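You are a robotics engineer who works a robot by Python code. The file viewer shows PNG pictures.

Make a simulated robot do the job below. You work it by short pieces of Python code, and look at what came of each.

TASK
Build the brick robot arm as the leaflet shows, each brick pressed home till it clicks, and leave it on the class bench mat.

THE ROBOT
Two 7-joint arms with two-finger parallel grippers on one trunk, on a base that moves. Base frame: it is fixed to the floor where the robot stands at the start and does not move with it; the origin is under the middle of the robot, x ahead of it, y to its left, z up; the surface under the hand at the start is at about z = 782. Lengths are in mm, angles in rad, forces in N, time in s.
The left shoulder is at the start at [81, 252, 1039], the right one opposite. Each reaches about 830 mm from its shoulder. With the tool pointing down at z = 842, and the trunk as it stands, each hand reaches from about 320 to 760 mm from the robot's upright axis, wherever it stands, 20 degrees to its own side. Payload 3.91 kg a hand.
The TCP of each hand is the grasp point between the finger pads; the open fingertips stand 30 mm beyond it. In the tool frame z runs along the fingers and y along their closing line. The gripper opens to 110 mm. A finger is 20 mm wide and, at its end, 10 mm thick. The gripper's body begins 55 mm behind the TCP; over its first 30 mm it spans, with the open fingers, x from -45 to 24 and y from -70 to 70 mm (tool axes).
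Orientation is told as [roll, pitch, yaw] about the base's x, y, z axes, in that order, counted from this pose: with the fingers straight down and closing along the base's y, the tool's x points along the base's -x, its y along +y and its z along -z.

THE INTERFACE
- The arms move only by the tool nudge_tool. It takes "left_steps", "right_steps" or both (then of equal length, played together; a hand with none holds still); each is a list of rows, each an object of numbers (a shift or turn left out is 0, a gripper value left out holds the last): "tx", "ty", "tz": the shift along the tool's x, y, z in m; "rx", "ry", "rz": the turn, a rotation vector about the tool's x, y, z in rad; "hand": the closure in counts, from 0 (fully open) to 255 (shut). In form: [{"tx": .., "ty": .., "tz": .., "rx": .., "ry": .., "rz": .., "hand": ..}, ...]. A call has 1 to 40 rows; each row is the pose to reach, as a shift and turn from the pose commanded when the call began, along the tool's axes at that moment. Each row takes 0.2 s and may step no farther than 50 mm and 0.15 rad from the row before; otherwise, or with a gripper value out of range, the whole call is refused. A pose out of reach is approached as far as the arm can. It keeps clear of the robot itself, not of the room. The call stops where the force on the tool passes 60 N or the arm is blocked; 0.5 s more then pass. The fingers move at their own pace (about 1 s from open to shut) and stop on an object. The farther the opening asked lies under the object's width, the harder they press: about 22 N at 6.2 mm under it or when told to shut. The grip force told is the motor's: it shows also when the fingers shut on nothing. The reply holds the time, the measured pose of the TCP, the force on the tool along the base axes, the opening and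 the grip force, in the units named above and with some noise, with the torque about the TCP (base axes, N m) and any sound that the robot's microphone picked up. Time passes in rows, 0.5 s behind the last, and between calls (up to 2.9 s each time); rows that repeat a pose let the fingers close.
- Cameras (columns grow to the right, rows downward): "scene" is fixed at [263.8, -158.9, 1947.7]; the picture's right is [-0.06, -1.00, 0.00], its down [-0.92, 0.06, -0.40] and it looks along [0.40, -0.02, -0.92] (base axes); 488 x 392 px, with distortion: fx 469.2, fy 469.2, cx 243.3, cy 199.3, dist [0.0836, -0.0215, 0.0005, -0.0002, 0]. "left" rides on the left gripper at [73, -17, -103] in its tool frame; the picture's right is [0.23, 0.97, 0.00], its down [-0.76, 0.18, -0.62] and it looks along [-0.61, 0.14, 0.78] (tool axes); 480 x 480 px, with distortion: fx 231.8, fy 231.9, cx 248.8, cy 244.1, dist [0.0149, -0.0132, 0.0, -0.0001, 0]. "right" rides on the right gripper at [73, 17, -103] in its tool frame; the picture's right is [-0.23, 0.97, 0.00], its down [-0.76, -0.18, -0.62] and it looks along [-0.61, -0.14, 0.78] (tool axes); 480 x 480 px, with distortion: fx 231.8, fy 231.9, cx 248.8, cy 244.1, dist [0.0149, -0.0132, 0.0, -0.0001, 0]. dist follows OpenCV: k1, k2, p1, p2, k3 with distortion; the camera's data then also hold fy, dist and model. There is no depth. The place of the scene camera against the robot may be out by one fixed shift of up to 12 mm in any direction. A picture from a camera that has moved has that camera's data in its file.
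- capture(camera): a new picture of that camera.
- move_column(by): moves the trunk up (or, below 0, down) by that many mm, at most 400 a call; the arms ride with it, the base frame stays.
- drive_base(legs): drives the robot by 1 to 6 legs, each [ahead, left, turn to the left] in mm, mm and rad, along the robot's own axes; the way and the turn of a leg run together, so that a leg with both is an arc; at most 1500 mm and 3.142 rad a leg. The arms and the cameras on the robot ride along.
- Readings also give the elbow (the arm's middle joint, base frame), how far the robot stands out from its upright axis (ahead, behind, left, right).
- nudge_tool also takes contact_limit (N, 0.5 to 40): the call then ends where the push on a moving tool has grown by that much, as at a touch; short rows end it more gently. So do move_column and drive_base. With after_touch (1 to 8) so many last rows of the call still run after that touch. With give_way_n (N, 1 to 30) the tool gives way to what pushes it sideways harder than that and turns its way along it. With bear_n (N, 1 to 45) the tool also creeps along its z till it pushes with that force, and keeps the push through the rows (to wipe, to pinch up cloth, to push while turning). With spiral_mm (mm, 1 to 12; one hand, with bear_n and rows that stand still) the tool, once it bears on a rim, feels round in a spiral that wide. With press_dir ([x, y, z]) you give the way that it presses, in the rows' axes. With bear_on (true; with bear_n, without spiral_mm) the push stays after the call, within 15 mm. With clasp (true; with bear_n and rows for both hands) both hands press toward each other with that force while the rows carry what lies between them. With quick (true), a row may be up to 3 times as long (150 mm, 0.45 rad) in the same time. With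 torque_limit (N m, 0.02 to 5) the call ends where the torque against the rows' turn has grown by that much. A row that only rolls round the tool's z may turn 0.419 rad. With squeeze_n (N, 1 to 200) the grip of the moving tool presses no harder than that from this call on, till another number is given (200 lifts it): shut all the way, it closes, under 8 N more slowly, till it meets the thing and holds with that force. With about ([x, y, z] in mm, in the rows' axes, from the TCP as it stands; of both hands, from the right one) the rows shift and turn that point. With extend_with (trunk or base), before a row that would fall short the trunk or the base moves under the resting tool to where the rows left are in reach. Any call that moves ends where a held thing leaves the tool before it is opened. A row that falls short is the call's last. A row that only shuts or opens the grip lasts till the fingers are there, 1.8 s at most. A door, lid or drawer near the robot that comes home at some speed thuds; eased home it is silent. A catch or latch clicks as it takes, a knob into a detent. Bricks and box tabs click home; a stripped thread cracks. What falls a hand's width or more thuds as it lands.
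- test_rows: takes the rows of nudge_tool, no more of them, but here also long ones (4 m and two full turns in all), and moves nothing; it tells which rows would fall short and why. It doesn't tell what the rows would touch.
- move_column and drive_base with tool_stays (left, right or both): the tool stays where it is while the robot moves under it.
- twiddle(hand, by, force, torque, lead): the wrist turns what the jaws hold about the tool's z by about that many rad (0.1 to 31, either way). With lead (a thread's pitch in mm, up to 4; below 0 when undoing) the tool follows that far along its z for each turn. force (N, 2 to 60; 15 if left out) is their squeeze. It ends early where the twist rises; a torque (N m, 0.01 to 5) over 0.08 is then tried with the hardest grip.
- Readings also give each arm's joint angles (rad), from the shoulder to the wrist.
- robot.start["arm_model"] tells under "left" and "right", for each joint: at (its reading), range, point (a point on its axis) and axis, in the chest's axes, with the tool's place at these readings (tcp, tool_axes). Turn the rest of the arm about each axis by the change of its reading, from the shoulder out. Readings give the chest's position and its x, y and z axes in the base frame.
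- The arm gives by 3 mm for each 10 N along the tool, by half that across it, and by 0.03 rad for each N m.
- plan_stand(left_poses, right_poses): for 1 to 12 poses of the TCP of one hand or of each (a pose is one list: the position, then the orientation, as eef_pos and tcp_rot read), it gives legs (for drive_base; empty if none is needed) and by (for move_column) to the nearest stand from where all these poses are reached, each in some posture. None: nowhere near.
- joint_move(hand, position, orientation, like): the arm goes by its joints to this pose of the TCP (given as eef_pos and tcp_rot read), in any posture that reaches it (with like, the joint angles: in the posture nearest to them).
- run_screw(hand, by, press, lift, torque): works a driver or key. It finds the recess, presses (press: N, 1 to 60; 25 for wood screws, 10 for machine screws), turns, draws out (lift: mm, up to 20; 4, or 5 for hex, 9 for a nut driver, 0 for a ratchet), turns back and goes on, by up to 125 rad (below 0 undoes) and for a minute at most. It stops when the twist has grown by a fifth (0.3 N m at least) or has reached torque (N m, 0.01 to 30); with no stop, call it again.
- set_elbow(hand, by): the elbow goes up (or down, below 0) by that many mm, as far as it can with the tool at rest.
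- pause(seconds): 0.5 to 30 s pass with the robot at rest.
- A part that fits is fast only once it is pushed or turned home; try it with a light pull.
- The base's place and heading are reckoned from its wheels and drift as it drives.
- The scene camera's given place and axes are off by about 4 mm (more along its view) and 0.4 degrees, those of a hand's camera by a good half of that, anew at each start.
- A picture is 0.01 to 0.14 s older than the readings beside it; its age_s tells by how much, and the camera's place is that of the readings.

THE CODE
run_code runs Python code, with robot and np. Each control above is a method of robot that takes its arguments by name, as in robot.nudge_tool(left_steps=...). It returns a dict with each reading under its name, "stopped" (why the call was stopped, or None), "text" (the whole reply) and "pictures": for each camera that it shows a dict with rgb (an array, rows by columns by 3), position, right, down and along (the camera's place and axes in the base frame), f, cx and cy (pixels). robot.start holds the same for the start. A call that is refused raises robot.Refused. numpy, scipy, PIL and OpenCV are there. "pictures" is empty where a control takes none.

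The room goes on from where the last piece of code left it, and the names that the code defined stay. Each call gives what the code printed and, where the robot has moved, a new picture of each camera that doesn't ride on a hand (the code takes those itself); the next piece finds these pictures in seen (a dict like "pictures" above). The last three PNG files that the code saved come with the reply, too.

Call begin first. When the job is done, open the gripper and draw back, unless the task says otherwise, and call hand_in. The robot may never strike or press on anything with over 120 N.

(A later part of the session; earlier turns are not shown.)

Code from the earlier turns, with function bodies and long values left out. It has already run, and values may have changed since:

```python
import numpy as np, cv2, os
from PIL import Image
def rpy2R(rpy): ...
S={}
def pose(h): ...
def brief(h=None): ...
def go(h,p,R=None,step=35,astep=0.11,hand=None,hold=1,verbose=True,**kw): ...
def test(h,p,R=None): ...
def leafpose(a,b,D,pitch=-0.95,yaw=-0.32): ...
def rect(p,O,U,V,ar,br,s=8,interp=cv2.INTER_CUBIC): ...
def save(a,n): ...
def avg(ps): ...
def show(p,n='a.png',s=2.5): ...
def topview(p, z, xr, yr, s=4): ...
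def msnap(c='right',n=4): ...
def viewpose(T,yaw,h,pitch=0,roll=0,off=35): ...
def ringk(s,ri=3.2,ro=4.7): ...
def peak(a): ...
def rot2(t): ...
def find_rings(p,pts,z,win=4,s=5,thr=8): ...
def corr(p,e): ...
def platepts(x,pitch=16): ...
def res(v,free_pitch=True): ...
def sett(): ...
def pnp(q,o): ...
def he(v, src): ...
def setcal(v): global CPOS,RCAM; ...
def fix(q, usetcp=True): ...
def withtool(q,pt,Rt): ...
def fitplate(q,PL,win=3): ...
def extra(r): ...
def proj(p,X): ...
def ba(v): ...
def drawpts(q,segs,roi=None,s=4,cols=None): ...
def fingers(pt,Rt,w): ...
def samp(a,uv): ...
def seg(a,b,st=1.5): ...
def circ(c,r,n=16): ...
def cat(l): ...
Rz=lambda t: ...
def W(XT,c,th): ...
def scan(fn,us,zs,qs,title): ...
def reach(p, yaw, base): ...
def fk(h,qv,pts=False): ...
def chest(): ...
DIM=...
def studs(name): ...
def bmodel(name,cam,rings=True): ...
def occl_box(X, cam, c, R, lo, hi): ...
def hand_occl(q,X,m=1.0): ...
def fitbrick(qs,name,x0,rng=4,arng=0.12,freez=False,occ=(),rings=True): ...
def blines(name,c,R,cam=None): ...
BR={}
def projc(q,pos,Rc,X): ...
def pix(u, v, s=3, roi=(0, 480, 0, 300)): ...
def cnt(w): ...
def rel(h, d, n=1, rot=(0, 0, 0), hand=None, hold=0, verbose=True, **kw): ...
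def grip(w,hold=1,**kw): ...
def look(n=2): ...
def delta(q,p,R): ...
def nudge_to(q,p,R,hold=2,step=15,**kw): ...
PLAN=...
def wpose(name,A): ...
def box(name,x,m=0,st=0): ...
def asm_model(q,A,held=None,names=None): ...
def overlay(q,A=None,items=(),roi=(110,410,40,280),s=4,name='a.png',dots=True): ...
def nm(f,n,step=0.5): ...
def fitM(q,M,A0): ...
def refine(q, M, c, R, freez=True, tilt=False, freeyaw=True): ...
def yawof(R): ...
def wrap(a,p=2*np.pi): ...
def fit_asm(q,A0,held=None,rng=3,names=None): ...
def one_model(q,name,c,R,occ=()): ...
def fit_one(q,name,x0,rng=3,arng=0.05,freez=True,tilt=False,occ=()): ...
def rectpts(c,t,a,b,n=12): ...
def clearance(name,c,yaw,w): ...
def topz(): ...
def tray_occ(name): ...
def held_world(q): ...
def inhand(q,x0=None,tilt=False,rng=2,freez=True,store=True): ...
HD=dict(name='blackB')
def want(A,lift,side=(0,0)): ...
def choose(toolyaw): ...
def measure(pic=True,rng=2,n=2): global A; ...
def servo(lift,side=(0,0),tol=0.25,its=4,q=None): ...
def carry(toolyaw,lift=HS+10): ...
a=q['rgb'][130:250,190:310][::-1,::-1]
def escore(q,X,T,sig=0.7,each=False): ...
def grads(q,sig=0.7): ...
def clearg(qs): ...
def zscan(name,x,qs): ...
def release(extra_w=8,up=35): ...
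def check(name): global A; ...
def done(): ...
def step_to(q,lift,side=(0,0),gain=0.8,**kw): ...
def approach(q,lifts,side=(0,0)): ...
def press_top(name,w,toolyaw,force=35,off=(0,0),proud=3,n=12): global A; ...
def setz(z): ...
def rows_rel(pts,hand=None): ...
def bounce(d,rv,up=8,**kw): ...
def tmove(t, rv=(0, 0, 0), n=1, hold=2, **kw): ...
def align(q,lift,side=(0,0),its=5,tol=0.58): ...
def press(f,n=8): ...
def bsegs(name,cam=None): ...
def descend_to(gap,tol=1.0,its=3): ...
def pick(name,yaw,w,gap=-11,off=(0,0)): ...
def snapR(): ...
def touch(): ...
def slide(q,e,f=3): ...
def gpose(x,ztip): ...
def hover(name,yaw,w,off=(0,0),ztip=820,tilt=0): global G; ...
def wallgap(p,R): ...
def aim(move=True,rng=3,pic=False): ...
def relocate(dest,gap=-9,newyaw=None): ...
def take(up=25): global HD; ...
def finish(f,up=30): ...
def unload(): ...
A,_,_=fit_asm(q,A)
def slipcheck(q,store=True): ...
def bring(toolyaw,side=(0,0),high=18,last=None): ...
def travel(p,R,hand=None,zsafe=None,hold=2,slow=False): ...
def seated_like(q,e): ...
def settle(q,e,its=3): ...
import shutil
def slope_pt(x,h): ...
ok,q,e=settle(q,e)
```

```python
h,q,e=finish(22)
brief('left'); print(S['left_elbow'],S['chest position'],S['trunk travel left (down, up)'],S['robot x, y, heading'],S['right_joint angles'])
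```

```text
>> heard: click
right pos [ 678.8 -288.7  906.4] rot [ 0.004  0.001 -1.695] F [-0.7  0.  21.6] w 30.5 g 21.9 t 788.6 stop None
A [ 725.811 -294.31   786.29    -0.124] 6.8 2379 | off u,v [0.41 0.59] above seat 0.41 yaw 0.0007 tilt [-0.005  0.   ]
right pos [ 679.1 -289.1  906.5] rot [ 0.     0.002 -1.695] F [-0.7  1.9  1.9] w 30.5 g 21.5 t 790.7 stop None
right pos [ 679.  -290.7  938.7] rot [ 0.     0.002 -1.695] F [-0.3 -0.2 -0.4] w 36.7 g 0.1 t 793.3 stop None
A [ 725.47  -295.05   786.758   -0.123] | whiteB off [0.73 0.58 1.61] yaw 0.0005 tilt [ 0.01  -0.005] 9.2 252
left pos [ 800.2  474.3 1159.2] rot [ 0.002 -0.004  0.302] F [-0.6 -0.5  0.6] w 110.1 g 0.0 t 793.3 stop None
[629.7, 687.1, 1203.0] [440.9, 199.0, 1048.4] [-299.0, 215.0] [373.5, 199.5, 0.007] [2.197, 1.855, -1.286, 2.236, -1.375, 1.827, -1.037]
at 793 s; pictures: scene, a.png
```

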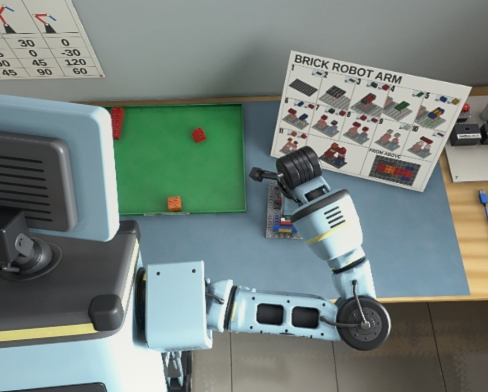

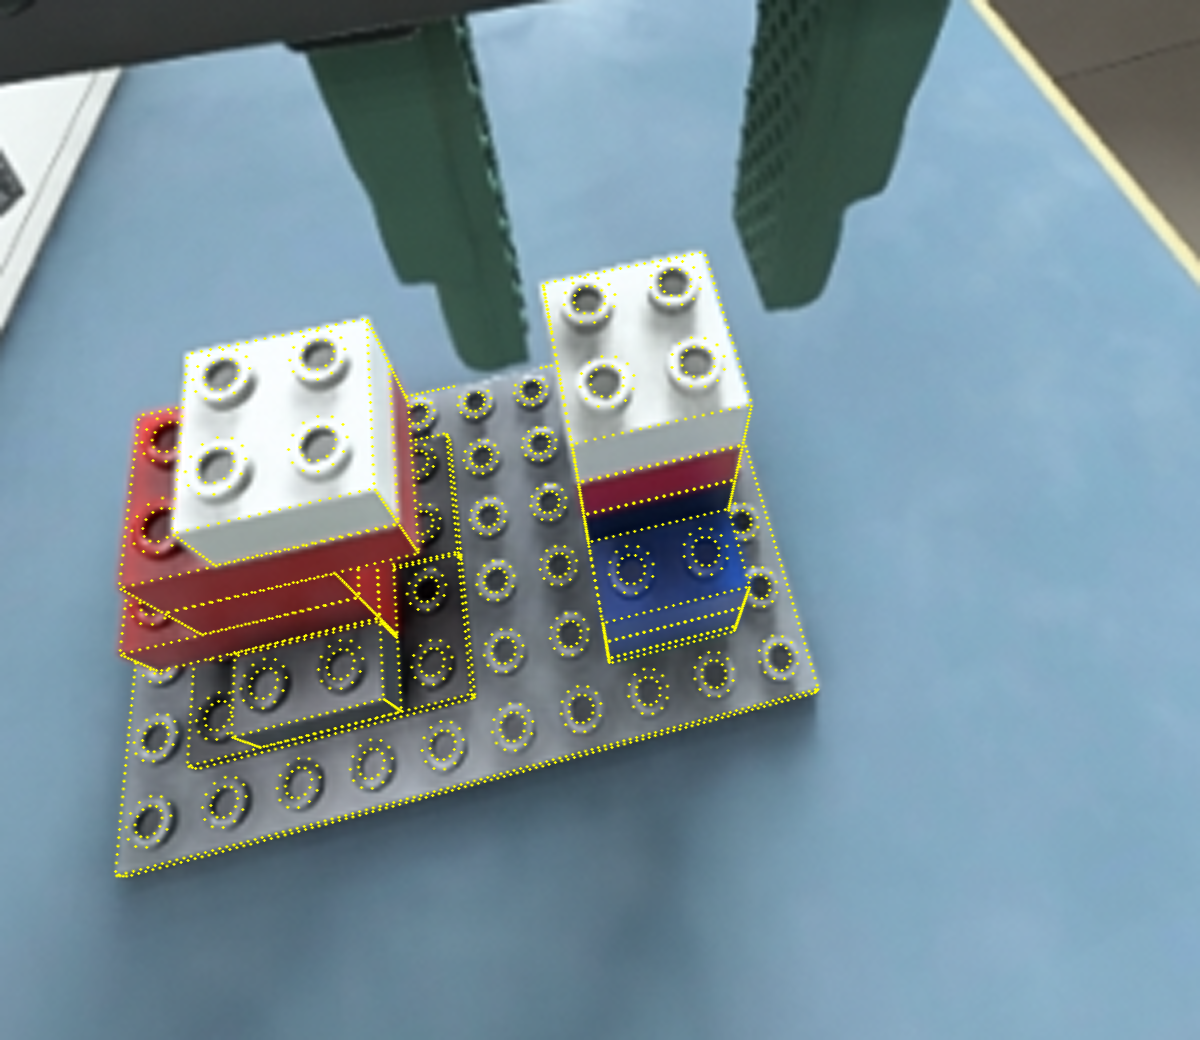

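```python
def armclear():
    cp,cR=chest(); p,R,P=fk('right',S['right_joint angles'],True); P=P@cR.T+cp
    pts=np.vstack([np.linspace(P[1],P[3],20),np.linspace(P[3],P[5],20)])
    L=(pts-A[:3])@Rz(A[3]); d=np.linalg.norm(np.maximum(np.abs(L-[0,0,(topz()-A[2])/2])-[64,32,(topz()-A[2])/2],0),axis=1)
    print('elbow',S['right_elbow'],'arm axis to model',round(d.min()))
travel([900,60,900],rpy2R([0,0,-0.116]),hand=cnt(41)); armclear()
hover('red26',-0.116,41); armclear()
descend_to(8,tol=2); descend_to(-12.5); armclear()
q=take()
```

```text
right pos [899.8  61.2 894.9] rot [-0.002  0.001 -0.12 ] F [ 0.3 -0.4  0.3] w 40.5 g 0.1 t 798.0 stop None
elbow [752.9, -208.6, 1055.6] arm axis to model 171
wall gap 22.5
right pos [1019.2  161.5  852.2] rot [ 0.    -0.003 -0.116] F [-0.1  1.5 -0.6] w 40.5 g 0.1 t 800.4 stop None
red26 [1020.29  164.19  803.2    -0.12] 7.0 498 delta [1.5 3.1] [ 0.001  0.004 -0.   ] gap 19.3 [(26.6, 'wall'), (182.8, 'slope')]
elbow [792.4, -50.9, 1038.1] arm axis to model 248
red26 [1019.95  164.44  803.2    -0.11] 6.4 573 delta [ 0.1 -1.7] [0.002 0.003 0.002] gap 9.4 [(21.6, 'wall'), (188.0, 'slope')]
red26 [1019.97  165.22  803.2    -0.11] 6.4 573 delta [ 0.4 -0.3] [0.001 0.004 0.003] gap 8.6 [(22.2, 'wall'), (187.3, 'slope')]
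red26 [1019.91  166.62  803.2    -0.11] 6.2 500 delta [-0.2 -0. ] [0.001 0.003 0.005] gap -12.7 [(21.0, 'wall'), (188.5, 'slope')]
elbow [794.1, -47.3, 1017.8] arm axis to model 245
right pos [1020.8  166.7  820. ] rot [ 0.    -0.003 -0.116] F [0.2 0.1 0.2] w 30.6 g 21.7 t 805.8 stop None
in hand [ 0.21 -0.02 17.43] yaw 0.0014 score 6.38 407 
in hand [ 0.59  0.1  16.6 ] yaw 0.0015 score 6.44 407 
right pos [1021.4  166.6  844.1] rot [ 0.    -0.003 -0.116] F [0.2 0.7 1.3] w 30.5 g 22.1 t 807.1 stop None
in hand [ 0.35  0.04 16.97] yaw 0.0021 score 6.44 405 ('tilt', array([ 0.002, -0.011, -1.   ]))
in hand [ 0.45  0.04 16.81] yaw 0.0005 score 6.42 405 
in hand [ 0.32 -0.02 17.14] yaw 0.0005 score 6.41 405
at 807 s; pictures: scene, a.png
```

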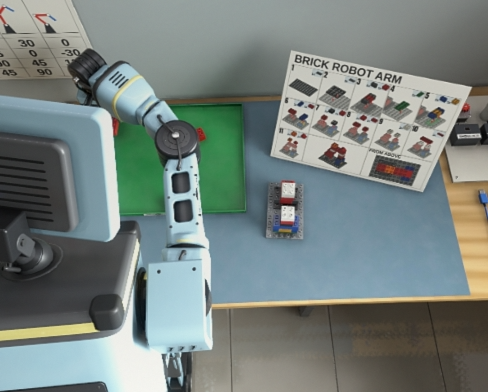

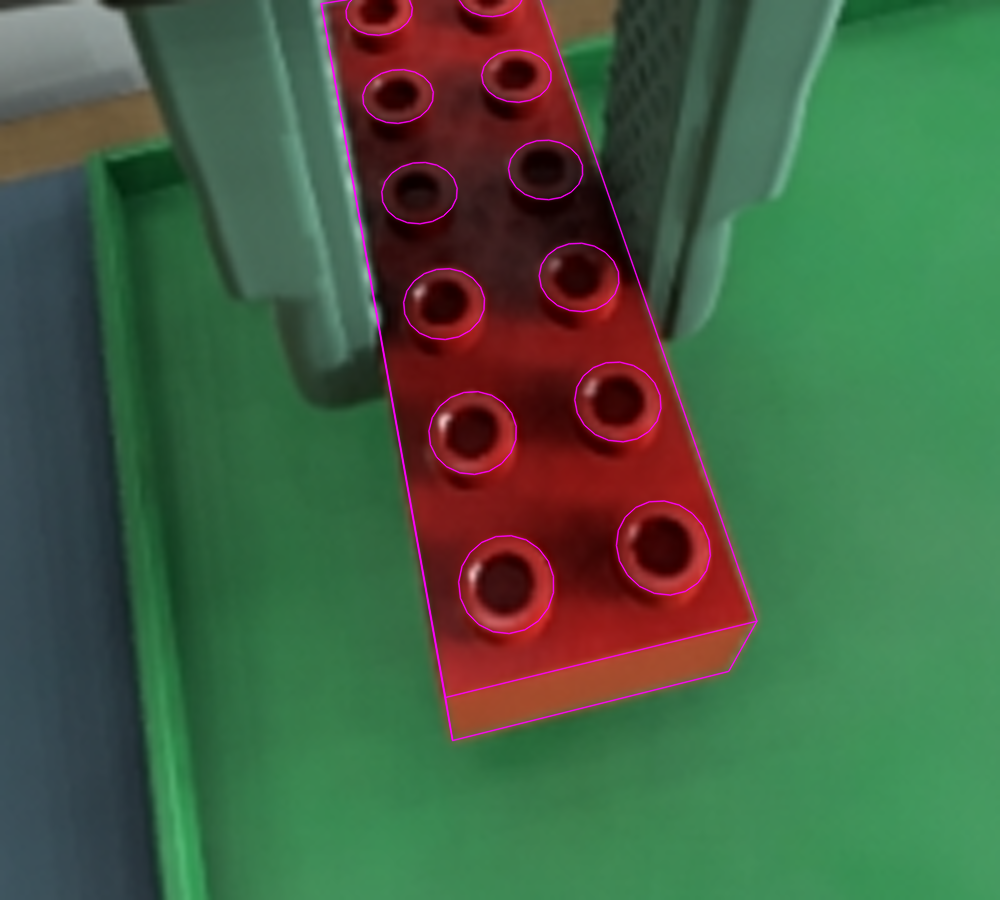

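```python
go('right',[900,60,890],rpy2R([0,0,-0.12]),step=17,hold=0)
q=bring(-0.125)
inhand(q,store=False,tilt=True,rng=0)
q,e,ey=touch()
seated_like(q,e); overlay(q,A,[(HD['name'],np.r_[held_world(q)[0],yawof(held_world(q)[1])])],roi=(130,370,10,280),s=4)
```

```text
right pos [896.5  57.4 891.7] rot [-0.001  0.    -0.118] F [ 0.3 -1.2  0. ] w 30.5 g 22.0 t 809.5 stop None
right pos [ 713.2 -293.3  942.8] rot [ 0.    -0.002 -0.123] F [-0.5  0.  -0.5] w 30.5 g 21.8 t 816.6 stop None
slip along the fingers 0.0 score 7.59
A [ 725.366 -296.076  786.826   -0.124] 7.5 1185 | off u,v [2.84 1.  ] above seat 16.61 yaw 0.0012 tilt [-0.001  0.001]
in hand [ 0.37  0.02 17.09] yaw -0.0002 score 7.69 405 
   move [ 3. -1.  6.] [0. 0. 0.]
A [ 725.524 -294.89   788.019   -0.124] 7.8 1134 | off u,v [-0.18  0.41] above seat 9.94 yaw -0.0002 tilt [-0.001 -0.002]
   move [0. 0. 3.] [0. 0. 0.]
A [ 724.971 -293.99   787.159   -0.124] 7.7 1122 | off u,v [ 0.04 -0.4 ] above seat 7.32 yaw 0.0003 tilt [-0.001 -0.   ]
slip along the fingers 0.0 score 7.88
in hand [ 0.38  0.03 17.05] yaw 0.0011 score 7.91 405 ('tilt', array([ 0.001, -0.01 , -1.   ]))
   >> stopped in row 5 (right hand): the force on the tool changed by as much as was asked; the commanded pose now lies on the row's line, as far along as the tool got
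right pos [ 709.7 -293.4  929.2] rot [ 0.     0.    -0.125] F [0.4 0.6 2. ] w 30.5 g 22.1 t 820.8 stop None
A [ 725.576 -295.583  786.803   -0.126] 7.5 1107 | off u,v [-0.42  0.4 ] above seat 3.73 yaw 0.0019 tilt [ 0.001 -0.   ]
   toward camera 0.05 across 0.32 lift 3.73
at 821 s; pictures: scene, a.png
```

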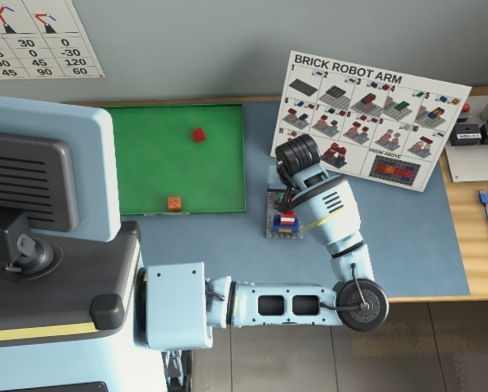

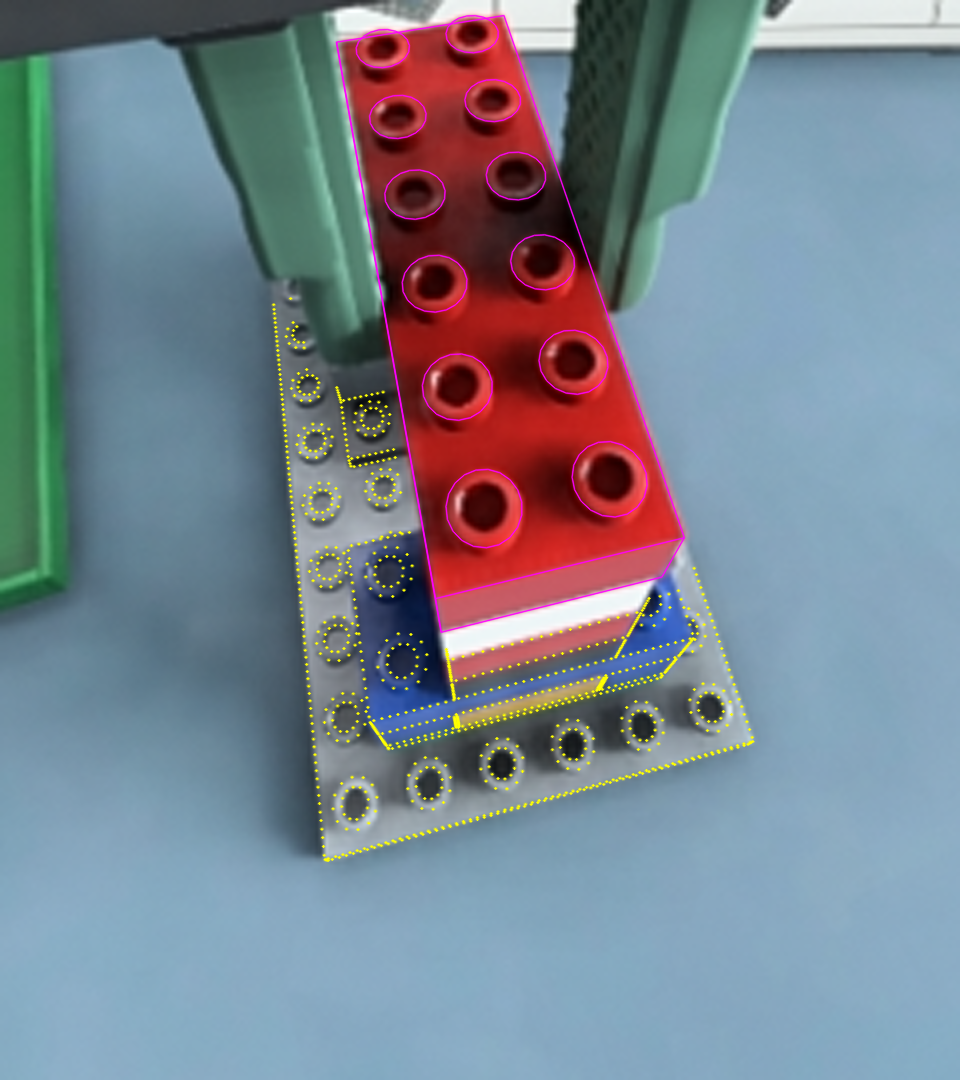

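```python
h,q,e=finish(32)
print(h,e)
```

```text
>> heard: click
right pos [ 710.7 -292.8  924.8] rot [-0.003 -0.007 -0.125] F [ 0.2 -3.2 33.4] w 30.5 g 21.9 t 822.7 stop None
A [ 725.917 -294.634  787.278   -0.125] 7.7 1107 | off u,v [-0.3   0.44] above seat -0.09 yaw 0.0014 tilt [-0.008  0.003]
right pos [ 711.  -293.   925.1] rot [-0.002 -0.005 -0.124] F [-0.4  0.1  0.1] w 30.5 g 22.5 t 826.2 stop None
right pos [ 709.3 -293.4  955.5] rot [-0.001  0.003 -0.125] F [-0.3  0.9 -0.7] w 36.8 g 0.1 t 828.5 stop None
A [ 725.814 -294.732  786.78    -0.124] | red26 off [-0.35  0.16  0.53] yaw 0.0011 tilt [-0.008 -0.015] 8.2 573
click [-0.304  0.444 -0.093]
at 829 s; pictures: scene, a.png
```

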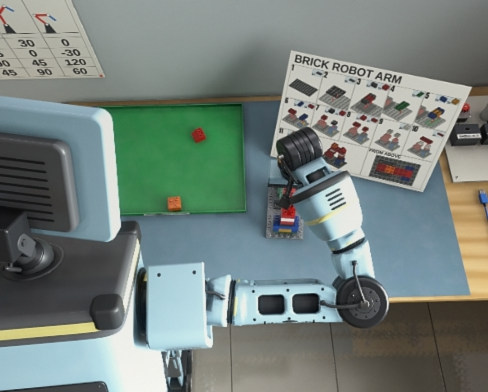

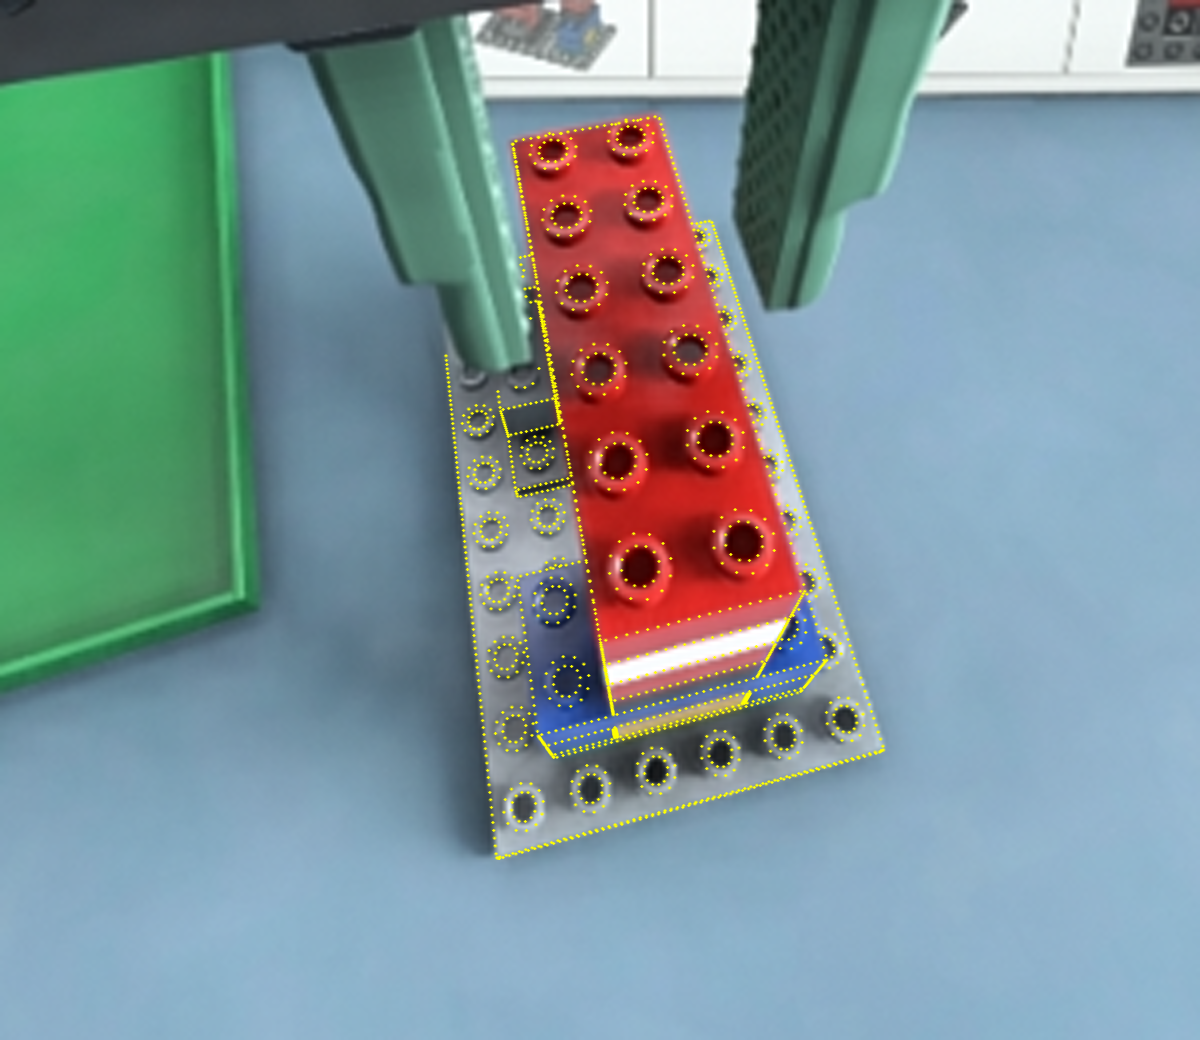

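```python
print([ (k,v) for k,v in (PLAN.items() if isinstance(PLAN,dict) else enumerate(PLAN))])
pick('orange',0.05,41,gap=-12)
```

```text
[('blackB', (32, -16, 6.4, 0)), ('blackA', (32, 16, 6.4, 0)), ('greyA', (32, -24, 25.6, 0)), ('redA', (32, 0, 25.6, 0)), ('greyB', (32, 24, 25.6, 0)), ('green', (-48, 0, 6.4, 1.5707963267948966)), ('blueB', (-48, -24, 25.6, 0)), ('yellow', (-48, 0, 25.6, 0)), ('blueA', (-48, 24, 25.6, 0)), ('blue24', (-48, 0, 44.8, 1.5707963267948966)), ('red23A', (40, 0, 44.8, 0)), ('black22', (-48, 0, 64, 0)), ('redB', (32, 0, 64, 0)), ('redC', (-48, 0, 83.2, 0)), ('red23B', (24, 0, 83.2, 0)), ('whiteA', (16, 0, 102.4, 0)), ('whiteB', (-48, 0, 102.4, 0)), ('red26', (-16, 0, 121.6, 0)), ('orange', (16, 0, 140.8, 0)), ('slope', (-48, 0, 140.8, 3.141592653589793)), ('base', (0, 0, 0, 0))]
wall gap 278.5
right pos [760.7   2.1 849.8] rot [ 0.    -0.005  0.054] F [-0.7 -0.1 -0.6] w 40.5 g 0.0 t 833.0 stop None
orange [760.73  -0.44 803.2    0.06] 7.9 252 delta [ 0.9 -2.6] [-0.001  0.005  0.006] gap 17.1 [(11.5, 'wall'), (178.2, 'slope')]
orange [759.8   -0.52 803.2    0.05] 7.4 220 delta [-0.7  1.3] [ 0.     0.007 -0.014] gap 8.0 [(12.1, 'wall'), (176.5, 'slope')]
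orange [759.39  -0.71 803.2    0.05] 7.1 220 delta [0.5 0.8] [-0.002 -0.001  0.002] gap 8.2 [(10.8, 'wall'), (178.9, 'slope')]
orange [759.98  -0.55 803.2    0.05] 6.8 252 delta [-0.3  0.2] [-0.002 -0.001  0.007] gap -12.7 [(12.1, 'wall'), (177.6, 'slope')]
right pos [760.5  -0.9 820.4] rot [0.002 0.001 0.046] F [-0.3  0.4 -0.7] w 30.6 g 21.8 t 838.7 stop None
in hand [ 0.26  0.08 17.29] yaw 0.0071 score 6.75 192 
in hand [-0.51 -0.08 18.62] yaw 0.0067 score 6.81 192 
right pos [761.1   0.3 846.5] rot [0.002 0.001 0.046] F [ 0.1 -0.6  0.5] w 30.6 g 22.0 t 840.0 stop None
in hand [-0.28 -0.05 18.37] yaw 0.0076 score 7.52 194 ('tilt', array([ 0.004,  0.002, -1.   ]))
in hand [-0.29 -0.05 18.38] yaw 0.0075 score 7.52 194 
in hand [ 0.05  0.1  17.77] yaw 0.0118 score 7.52 193
at 840 s; pictures: scene, a.png
```

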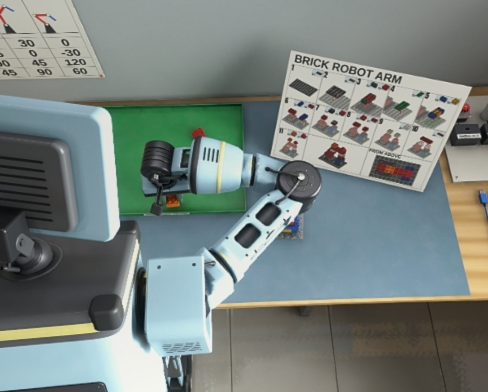

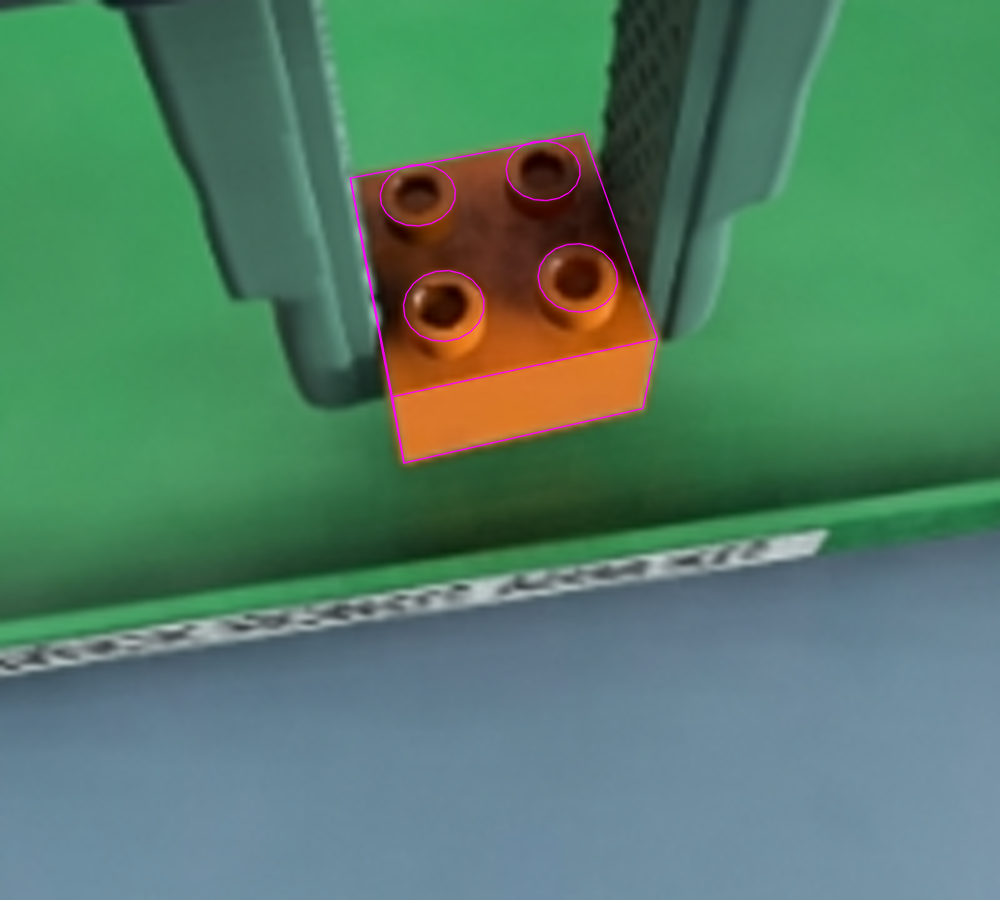

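```python
bring(-0.125)
q,e,ey=touch()
print(seated_like(q,e))
```

```text
right pos [ 743.8 -295.9  963. ] rot [-0.002  0.002 -0.122] F [ 0.8 -1.  -0.8] w 30.6 g 22.0 t 846.7 stop None
slip along the fingers -0.1 score 8.08
A [ 724.984 -293.937  787.584   -0.123] 7.3 1487 | off u,v [2.8 0.3] above seat 16.6 yaw 0.001 tilt [0.003 0.002]
in hand [-0.24 -0.02 18.14] yaw 0.0108 score 8.09 193 
   move [3. 0. 6.] [0. 0. 0.]
A [ 725.429 -294.924  787.411   -0.124] 7.3 1427 | off u,v [-0.27  0.26] above seat 11.74 yaw 0.002 tilt [0.004 0.003]
   move [0. 0. 5.] [0. 0. 0.]
A [ 725.465 -294.679  787.216   -0.124] 7.3 1388 | off u,v [-0.63  0.26] above seat 6.71 yaw 0.0022 tilt [0.003 0.003]
slip along the fingers -0.2 score 7.72
   >> stopped in row 4 (right hand): the force on the tool changed by as much as was asked; the commanded pose now lies on the row's line, as far along as the tool got
right pos [ 741.1 -295.6  949.6] rot [-0.002  0.001 -0.122] F [ 0.1 -0.8  2.7] w 30.6 g 22.5 t 850.6 stop None
A [ 726.183 -294.35   786.799   -0.124] 7.3 1368 | off u,v [-1.47  0.15] above seat 4.34 yaw 0.0021 tilt [0.002 0.002]
   toward camera 0.75 across -0.01 lift 4.34
False
at 851 s; pictures: scene, a.png
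```

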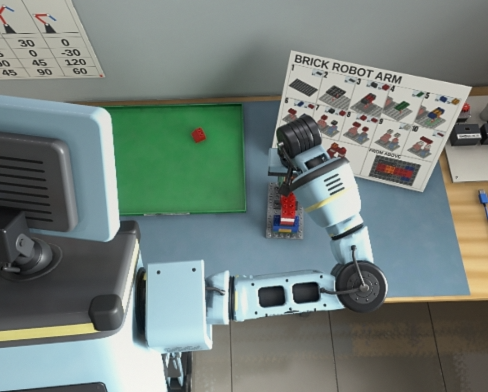

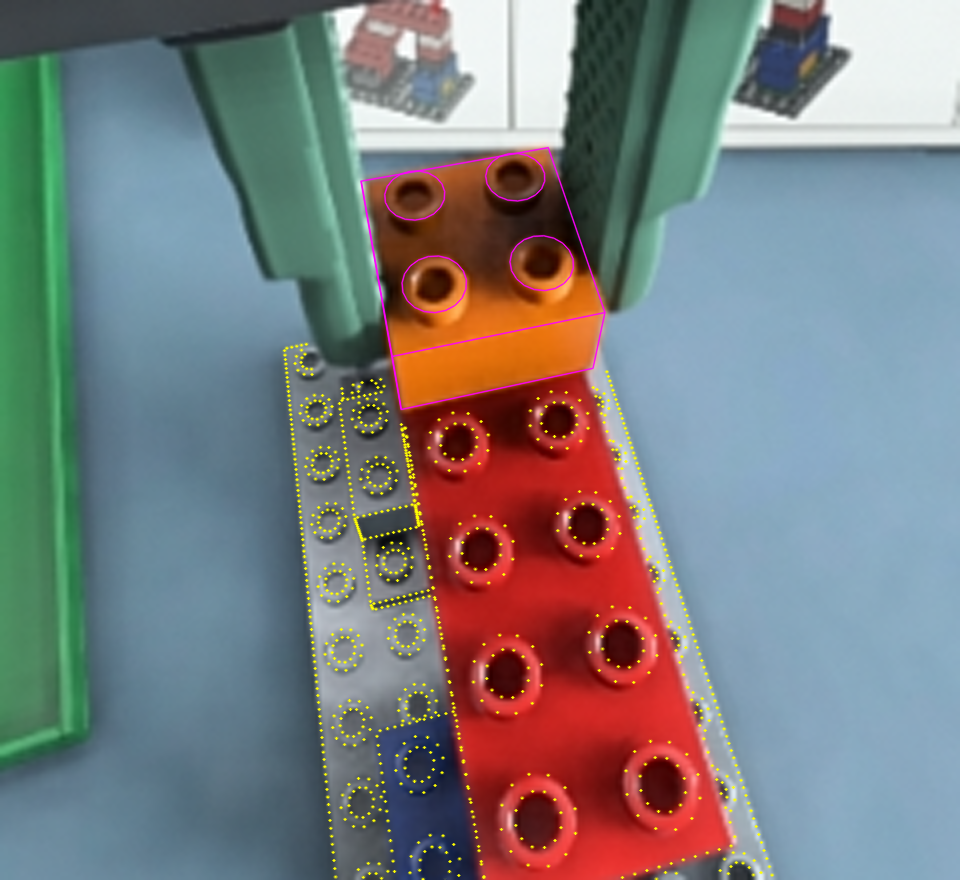

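```python
ok,q,e=settle(q,e)
print(ok,e)
```

```text
toward camera 0.75 across -0.01 lift 4.34
   slide [-1.47  0.    0.  ]
right pos [ 740.3 -296.5  950.1] rot [-0.002  0.002 -0.122] F [-0.2 -0.5  2.8] w 30.6 g 21.9 t 851.8 stop None
A [ 724.926 -294.415  787.043   -0.125] 7.4 1384 | off u,v [-0.77  0.38] above seat 4.49 yaw 0.0033 tilt [0.003 0.002]
   toward camera -0.03 across 0.2 lift 4.49
   slide [-0.77 -0.7   0.  ]
right pos [ 742.1 -296.8  949.3] rot [ 0.     0.007 -0.122] F [-2.3  1.8  2.6] w 30.6 g 21.7 t 853.0 stop None
A [ 725.64  -295.158  787.103   -0.122] 7.6 1375 | off u,v [0.11 0.32] above seat 3.65 yaw 0.0003 tilt [0.007 0.001]
   toward camera -0.43 across 0.25 lift 3.65
True [0.109 0.325 3.65 ]
at 853 s; pictures: scene, a.png
```

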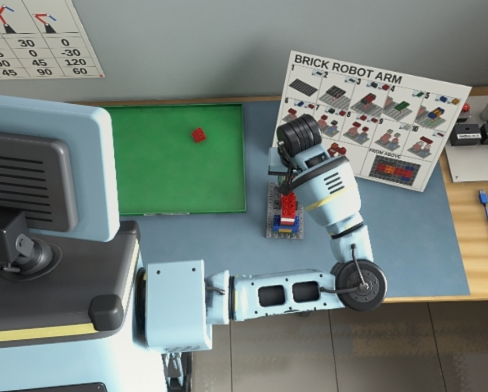

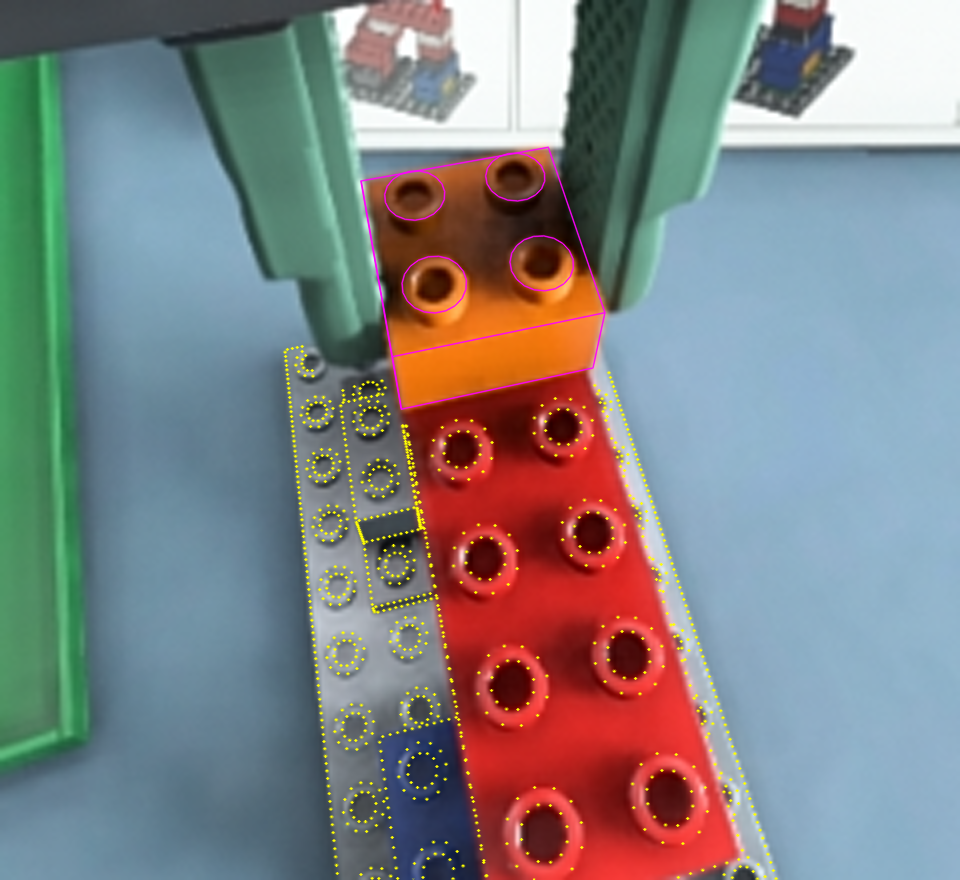

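```python
h,q,e=finish(23)
print(h,e)
```

```text
>> heard: click
right pos [ 741.2 -297.3  945.9] rot [-0.001  0.001 -0.122] F [-2.1  1.1 22.6] w 30.6 g 22.1 t 854.8 stop None
A [ 724.881 -295.132  787.304   -0.122] 7.3 1341 | off u,v [0.05 0.23] above seat -0.08 yaw -0.0007 tilt [0.001 0.002]
right pos [ 741.6 -297.7  946.2] rot [ 0.001  0.003 -0.12 ] F [-1.6  1.4  2.3] w 30.6 g 22.7 t 856.9 stop None
right pos [ 741.3 -298.1  973.5] rot [ 0.001  0.003 -0.12 ] F [ 0.3  0.4 -0.3] w 36.6 g 0.1 t 859.3 stop None
A [ 725.279 -294.755  786.993   -0.12 ] | orange off [-0.48  0.18  0.77] yaw 0.0095 tilt [-0.024 -0.011] 8.2 220
click [ 0.046  0.225 -0.078]
at 859 s; pictures: scene, a.png
```

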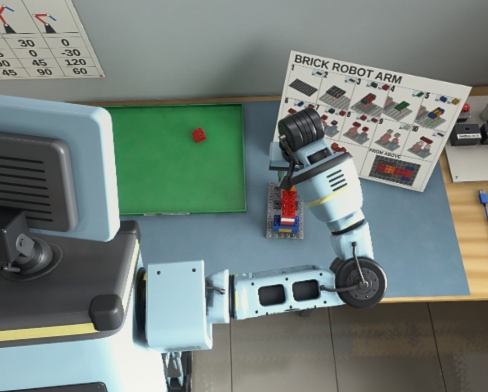

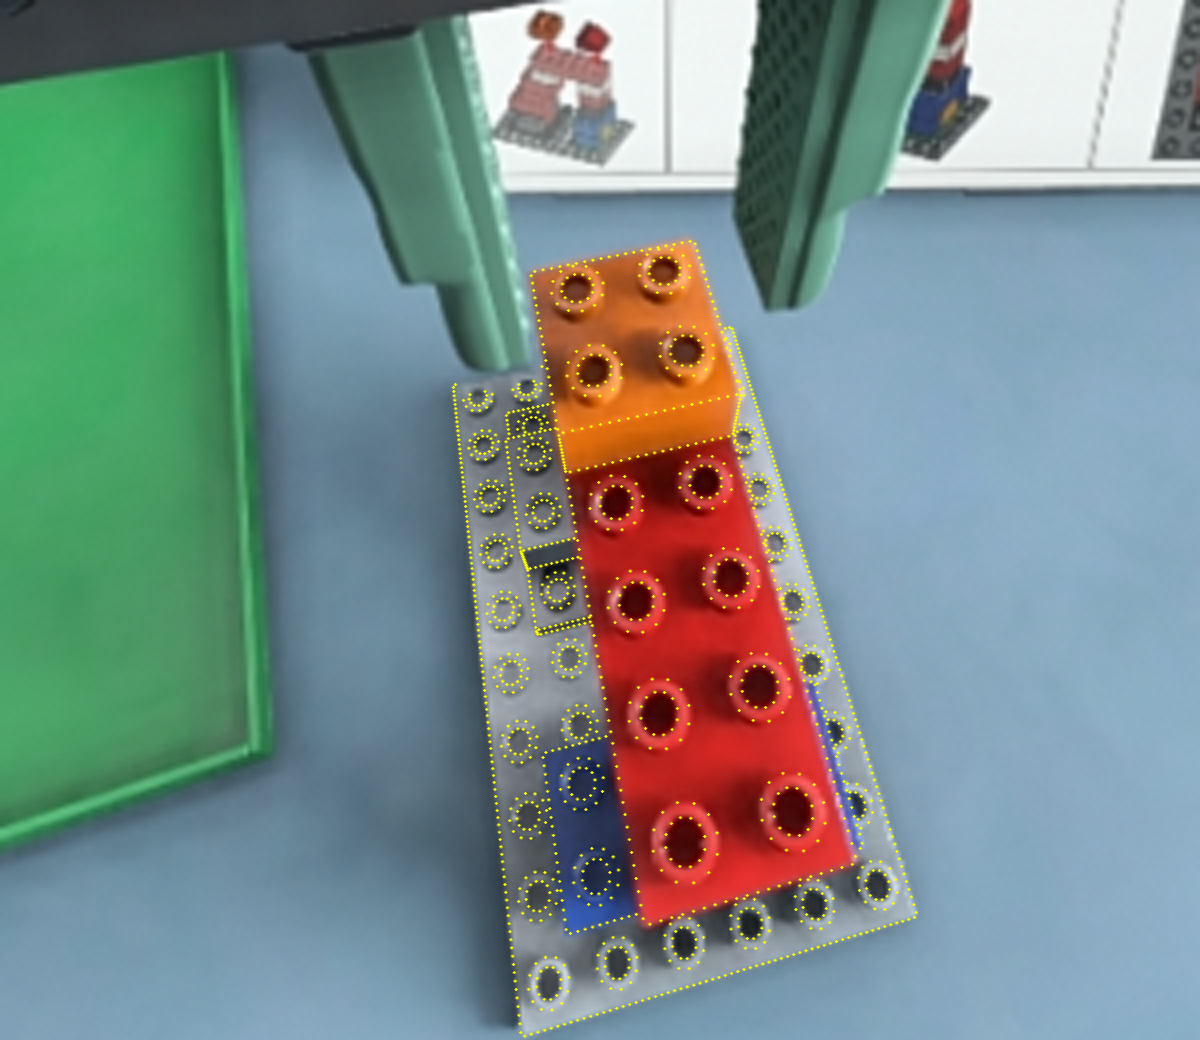

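```python
import inspect,os,glob
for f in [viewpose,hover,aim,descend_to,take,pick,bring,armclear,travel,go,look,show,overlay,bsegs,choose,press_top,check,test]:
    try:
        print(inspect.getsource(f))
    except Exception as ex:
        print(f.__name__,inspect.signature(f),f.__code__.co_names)
print(os.getcwd(),sorted(glob.glob('*.png')))
print(BR['slope'],DIM['slope'])
```

```text
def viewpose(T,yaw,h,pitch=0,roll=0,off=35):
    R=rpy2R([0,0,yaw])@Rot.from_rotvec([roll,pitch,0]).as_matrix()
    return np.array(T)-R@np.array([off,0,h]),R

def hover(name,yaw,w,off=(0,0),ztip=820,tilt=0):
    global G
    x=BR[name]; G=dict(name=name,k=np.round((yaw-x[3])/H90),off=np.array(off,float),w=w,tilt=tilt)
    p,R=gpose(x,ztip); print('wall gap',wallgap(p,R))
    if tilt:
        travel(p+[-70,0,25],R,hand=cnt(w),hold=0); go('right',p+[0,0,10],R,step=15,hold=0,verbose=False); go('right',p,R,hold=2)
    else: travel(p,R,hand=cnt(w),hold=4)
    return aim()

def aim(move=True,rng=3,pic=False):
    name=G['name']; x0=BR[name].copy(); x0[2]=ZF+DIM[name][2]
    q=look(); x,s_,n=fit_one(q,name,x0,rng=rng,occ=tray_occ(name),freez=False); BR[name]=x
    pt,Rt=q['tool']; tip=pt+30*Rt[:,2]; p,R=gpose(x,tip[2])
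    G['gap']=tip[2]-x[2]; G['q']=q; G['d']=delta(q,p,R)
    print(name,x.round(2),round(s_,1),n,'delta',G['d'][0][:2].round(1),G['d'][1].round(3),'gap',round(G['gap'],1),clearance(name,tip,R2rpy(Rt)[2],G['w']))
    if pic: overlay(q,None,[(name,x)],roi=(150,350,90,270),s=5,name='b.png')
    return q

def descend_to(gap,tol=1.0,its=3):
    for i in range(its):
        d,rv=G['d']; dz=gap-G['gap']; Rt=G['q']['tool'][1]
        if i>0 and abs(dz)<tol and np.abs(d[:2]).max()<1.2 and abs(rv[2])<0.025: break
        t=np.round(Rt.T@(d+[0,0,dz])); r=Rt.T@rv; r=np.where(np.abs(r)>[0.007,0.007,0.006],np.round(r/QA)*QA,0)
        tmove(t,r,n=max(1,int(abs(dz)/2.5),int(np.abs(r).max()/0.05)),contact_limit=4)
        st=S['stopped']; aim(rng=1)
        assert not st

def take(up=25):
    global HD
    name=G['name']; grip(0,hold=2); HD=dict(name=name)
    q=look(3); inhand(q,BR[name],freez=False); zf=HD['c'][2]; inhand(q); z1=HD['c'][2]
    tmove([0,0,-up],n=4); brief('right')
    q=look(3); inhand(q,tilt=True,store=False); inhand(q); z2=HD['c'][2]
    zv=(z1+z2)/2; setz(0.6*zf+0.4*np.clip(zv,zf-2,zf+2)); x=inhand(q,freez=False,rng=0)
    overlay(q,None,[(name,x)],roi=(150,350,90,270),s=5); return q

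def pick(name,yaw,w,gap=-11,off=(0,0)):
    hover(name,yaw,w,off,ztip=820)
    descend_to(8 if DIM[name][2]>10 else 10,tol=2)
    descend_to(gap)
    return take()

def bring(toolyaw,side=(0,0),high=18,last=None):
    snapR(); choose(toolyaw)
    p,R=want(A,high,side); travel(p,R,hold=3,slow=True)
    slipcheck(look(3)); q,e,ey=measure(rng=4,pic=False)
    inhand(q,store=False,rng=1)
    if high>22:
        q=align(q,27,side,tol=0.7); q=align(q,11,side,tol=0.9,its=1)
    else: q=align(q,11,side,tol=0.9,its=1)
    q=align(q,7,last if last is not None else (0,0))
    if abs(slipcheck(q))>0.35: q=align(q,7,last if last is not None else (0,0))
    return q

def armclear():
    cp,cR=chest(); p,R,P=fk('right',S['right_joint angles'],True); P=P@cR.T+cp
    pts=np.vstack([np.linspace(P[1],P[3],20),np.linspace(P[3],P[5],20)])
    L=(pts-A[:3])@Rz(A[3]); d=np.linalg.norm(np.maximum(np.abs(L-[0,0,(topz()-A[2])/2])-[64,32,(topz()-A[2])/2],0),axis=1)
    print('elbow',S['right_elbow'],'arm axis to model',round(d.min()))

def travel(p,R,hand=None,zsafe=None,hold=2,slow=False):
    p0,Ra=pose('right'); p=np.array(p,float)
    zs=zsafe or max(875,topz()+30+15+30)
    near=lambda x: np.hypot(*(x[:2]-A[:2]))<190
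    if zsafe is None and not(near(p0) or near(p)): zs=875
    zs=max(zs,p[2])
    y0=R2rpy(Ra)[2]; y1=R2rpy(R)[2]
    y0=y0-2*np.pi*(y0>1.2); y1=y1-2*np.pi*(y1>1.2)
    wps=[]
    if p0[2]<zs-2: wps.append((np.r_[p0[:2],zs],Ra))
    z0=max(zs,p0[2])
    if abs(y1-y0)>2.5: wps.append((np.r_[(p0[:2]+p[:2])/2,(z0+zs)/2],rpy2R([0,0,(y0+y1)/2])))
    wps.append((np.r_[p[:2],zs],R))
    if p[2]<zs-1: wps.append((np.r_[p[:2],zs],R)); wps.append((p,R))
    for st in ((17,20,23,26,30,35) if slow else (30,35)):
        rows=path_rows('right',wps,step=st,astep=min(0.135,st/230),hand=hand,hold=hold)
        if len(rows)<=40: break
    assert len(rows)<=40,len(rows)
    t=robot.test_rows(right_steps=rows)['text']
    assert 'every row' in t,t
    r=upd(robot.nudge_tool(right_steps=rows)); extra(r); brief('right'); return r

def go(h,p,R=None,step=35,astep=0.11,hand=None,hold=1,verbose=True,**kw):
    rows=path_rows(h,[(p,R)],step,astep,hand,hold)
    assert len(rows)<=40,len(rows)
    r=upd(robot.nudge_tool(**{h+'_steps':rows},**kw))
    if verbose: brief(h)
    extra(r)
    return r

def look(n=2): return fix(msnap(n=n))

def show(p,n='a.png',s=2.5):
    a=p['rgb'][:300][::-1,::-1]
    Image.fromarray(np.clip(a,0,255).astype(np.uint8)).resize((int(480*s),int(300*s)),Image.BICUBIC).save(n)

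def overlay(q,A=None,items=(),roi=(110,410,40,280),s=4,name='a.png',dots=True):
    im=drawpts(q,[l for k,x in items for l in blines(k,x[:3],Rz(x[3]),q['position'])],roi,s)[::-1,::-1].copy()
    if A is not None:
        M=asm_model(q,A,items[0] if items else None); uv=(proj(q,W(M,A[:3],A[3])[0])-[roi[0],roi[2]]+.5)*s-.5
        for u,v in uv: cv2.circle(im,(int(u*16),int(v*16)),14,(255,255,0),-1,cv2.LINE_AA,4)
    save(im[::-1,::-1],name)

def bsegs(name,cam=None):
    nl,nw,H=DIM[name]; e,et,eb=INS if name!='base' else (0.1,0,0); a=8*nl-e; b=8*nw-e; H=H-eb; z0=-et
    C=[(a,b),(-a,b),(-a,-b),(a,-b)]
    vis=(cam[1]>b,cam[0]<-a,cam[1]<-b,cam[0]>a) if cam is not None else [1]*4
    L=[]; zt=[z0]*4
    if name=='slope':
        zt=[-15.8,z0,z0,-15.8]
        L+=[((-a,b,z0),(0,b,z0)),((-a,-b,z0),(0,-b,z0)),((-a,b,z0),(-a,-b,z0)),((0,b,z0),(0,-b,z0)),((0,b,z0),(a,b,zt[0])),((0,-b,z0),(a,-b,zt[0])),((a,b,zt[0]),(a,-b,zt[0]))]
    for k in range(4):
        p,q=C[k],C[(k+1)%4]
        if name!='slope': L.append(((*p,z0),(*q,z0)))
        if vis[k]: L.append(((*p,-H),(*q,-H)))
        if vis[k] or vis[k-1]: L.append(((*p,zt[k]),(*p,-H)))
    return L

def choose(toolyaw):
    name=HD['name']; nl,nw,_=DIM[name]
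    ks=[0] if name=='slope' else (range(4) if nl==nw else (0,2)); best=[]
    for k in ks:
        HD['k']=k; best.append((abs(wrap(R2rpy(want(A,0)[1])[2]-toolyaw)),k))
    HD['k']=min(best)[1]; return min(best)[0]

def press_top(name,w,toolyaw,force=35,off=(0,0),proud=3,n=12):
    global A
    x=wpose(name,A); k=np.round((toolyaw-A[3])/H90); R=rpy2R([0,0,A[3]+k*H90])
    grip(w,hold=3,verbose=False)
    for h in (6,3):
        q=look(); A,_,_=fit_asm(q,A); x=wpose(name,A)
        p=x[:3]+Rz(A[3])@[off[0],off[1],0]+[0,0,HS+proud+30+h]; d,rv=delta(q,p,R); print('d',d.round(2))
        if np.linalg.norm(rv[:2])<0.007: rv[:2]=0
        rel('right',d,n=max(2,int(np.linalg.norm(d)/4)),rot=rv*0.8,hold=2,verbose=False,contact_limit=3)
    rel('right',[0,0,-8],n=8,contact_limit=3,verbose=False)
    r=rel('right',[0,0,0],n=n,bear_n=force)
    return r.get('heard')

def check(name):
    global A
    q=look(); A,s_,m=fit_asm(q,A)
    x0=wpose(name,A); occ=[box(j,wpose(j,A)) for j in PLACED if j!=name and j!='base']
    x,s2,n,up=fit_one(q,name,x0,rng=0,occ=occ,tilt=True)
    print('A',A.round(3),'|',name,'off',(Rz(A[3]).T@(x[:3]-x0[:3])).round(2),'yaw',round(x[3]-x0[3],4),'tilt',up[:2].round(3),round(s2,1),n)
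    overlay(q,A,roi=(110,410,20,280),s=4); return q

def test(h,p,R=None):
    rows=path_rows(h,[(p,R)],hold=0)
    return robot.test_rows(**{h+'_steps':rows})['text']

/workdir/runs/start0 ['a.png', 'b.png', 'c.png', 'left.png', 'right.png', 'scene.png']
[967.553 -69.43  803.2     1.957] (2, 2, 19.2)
at 859 s; pictures: none, as the robot has not moved
```

```python
R=rpy2R([0,-0.15,-0.32])
travel([735,-500,1005],R,hand=0,hold=0)
print(test('right',[770,-490,880],R))
go('right',[770,-490,880],R,hold=3,contact_limit=None) if False else go('right',[770,-490,880],R,hold=3)
armclear()
q=look(4); L1=q
a=np.clip(q['rgb'],0,255).astype(np.uint8)[::-1,::-1]
Image.fromarray(a).resize((1200,1200),Image.BICUBIC).save('a.png')
```

```text
Traceback (most recent call last):
  File "code119", line 2, in <module>
    travel([735,-500,1005],R,hand=0,hold=0)
    ~~~~~~^^^^^^^^^^^^^^^^^^^^^^^^^^^^^^^^^
  File "code91", line 33, in travel
    assert 'every row' in t,t
           ^^^^^^^^^^^^^^^^
AssertionError: right hand would fall short: row 9, 10, 11 (row 9: joint 7 at its end (1 is at the shoulder); short by 30.0 mm and 0.035 rad; another posture of the arm reaches the last pose; with extend_with the robot looks for a place from which the rows are in reach)
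at 859 s; pictures: scene
```

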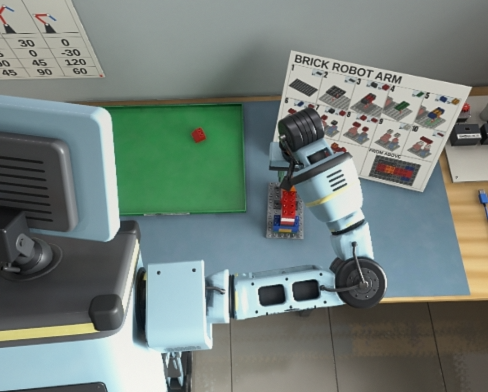

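```python
for p,r in [([735,-430,1005],[0,-0.15,-0.6]),([760,-420,1005],[0,0,-0.6]),([770,-430,1005],[0,0,-0.7]),([750,-470,1005],[0,0,-0.7])]:
    print(p,r,test('right',p,rpy2R(r))[:150])
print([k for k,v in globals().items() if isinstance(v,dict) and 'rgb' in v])
```

```text
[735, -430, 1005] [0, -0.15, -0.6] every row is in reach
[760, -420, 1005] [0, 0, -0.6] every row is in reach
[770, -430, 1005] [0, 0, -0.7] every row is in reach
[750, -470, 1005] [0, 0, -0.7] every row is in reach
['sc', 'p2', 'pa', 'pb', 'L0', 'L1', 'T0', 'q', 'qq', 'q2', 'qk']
at 859 s; pictures: scene
```

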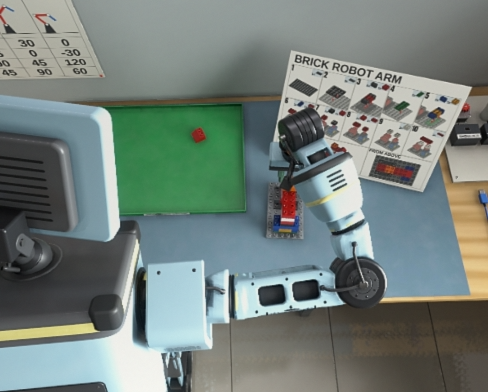

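```python
ims=[]
for k in ['L0','L1','pa','pb','p2','T0']:
    v=globals()[k]; a=np.clip(v['rgb'],0,255).astype(np.uint8)[::-1,::-1]
    print(k,a.shape,np.round(v['position']))
    ims.append(np.array(Image.fromarray(a).resize((480,480))))
Image.fromarray(np.vstack([np.hstack(ims[:3]),np.hstack(ims[3:])])).save('a.png')
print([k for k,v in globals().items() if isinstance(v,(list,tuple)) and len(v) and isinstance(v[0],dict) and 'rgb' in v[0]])
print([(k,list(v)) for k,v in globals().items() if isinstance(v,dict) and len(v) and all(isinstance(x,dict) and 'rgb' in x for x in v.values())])
```

```text
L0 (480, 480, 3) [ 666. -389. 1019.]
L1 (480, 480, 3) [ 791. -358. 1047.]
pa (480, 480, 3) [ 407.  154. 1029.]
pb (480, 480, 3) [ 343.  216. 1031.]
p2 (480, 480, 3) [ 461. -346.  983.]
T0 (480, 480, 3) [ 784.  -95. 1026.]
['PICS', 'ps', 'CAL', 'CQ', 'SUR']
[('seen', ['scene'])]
at 859 s; pictures: a.png
```

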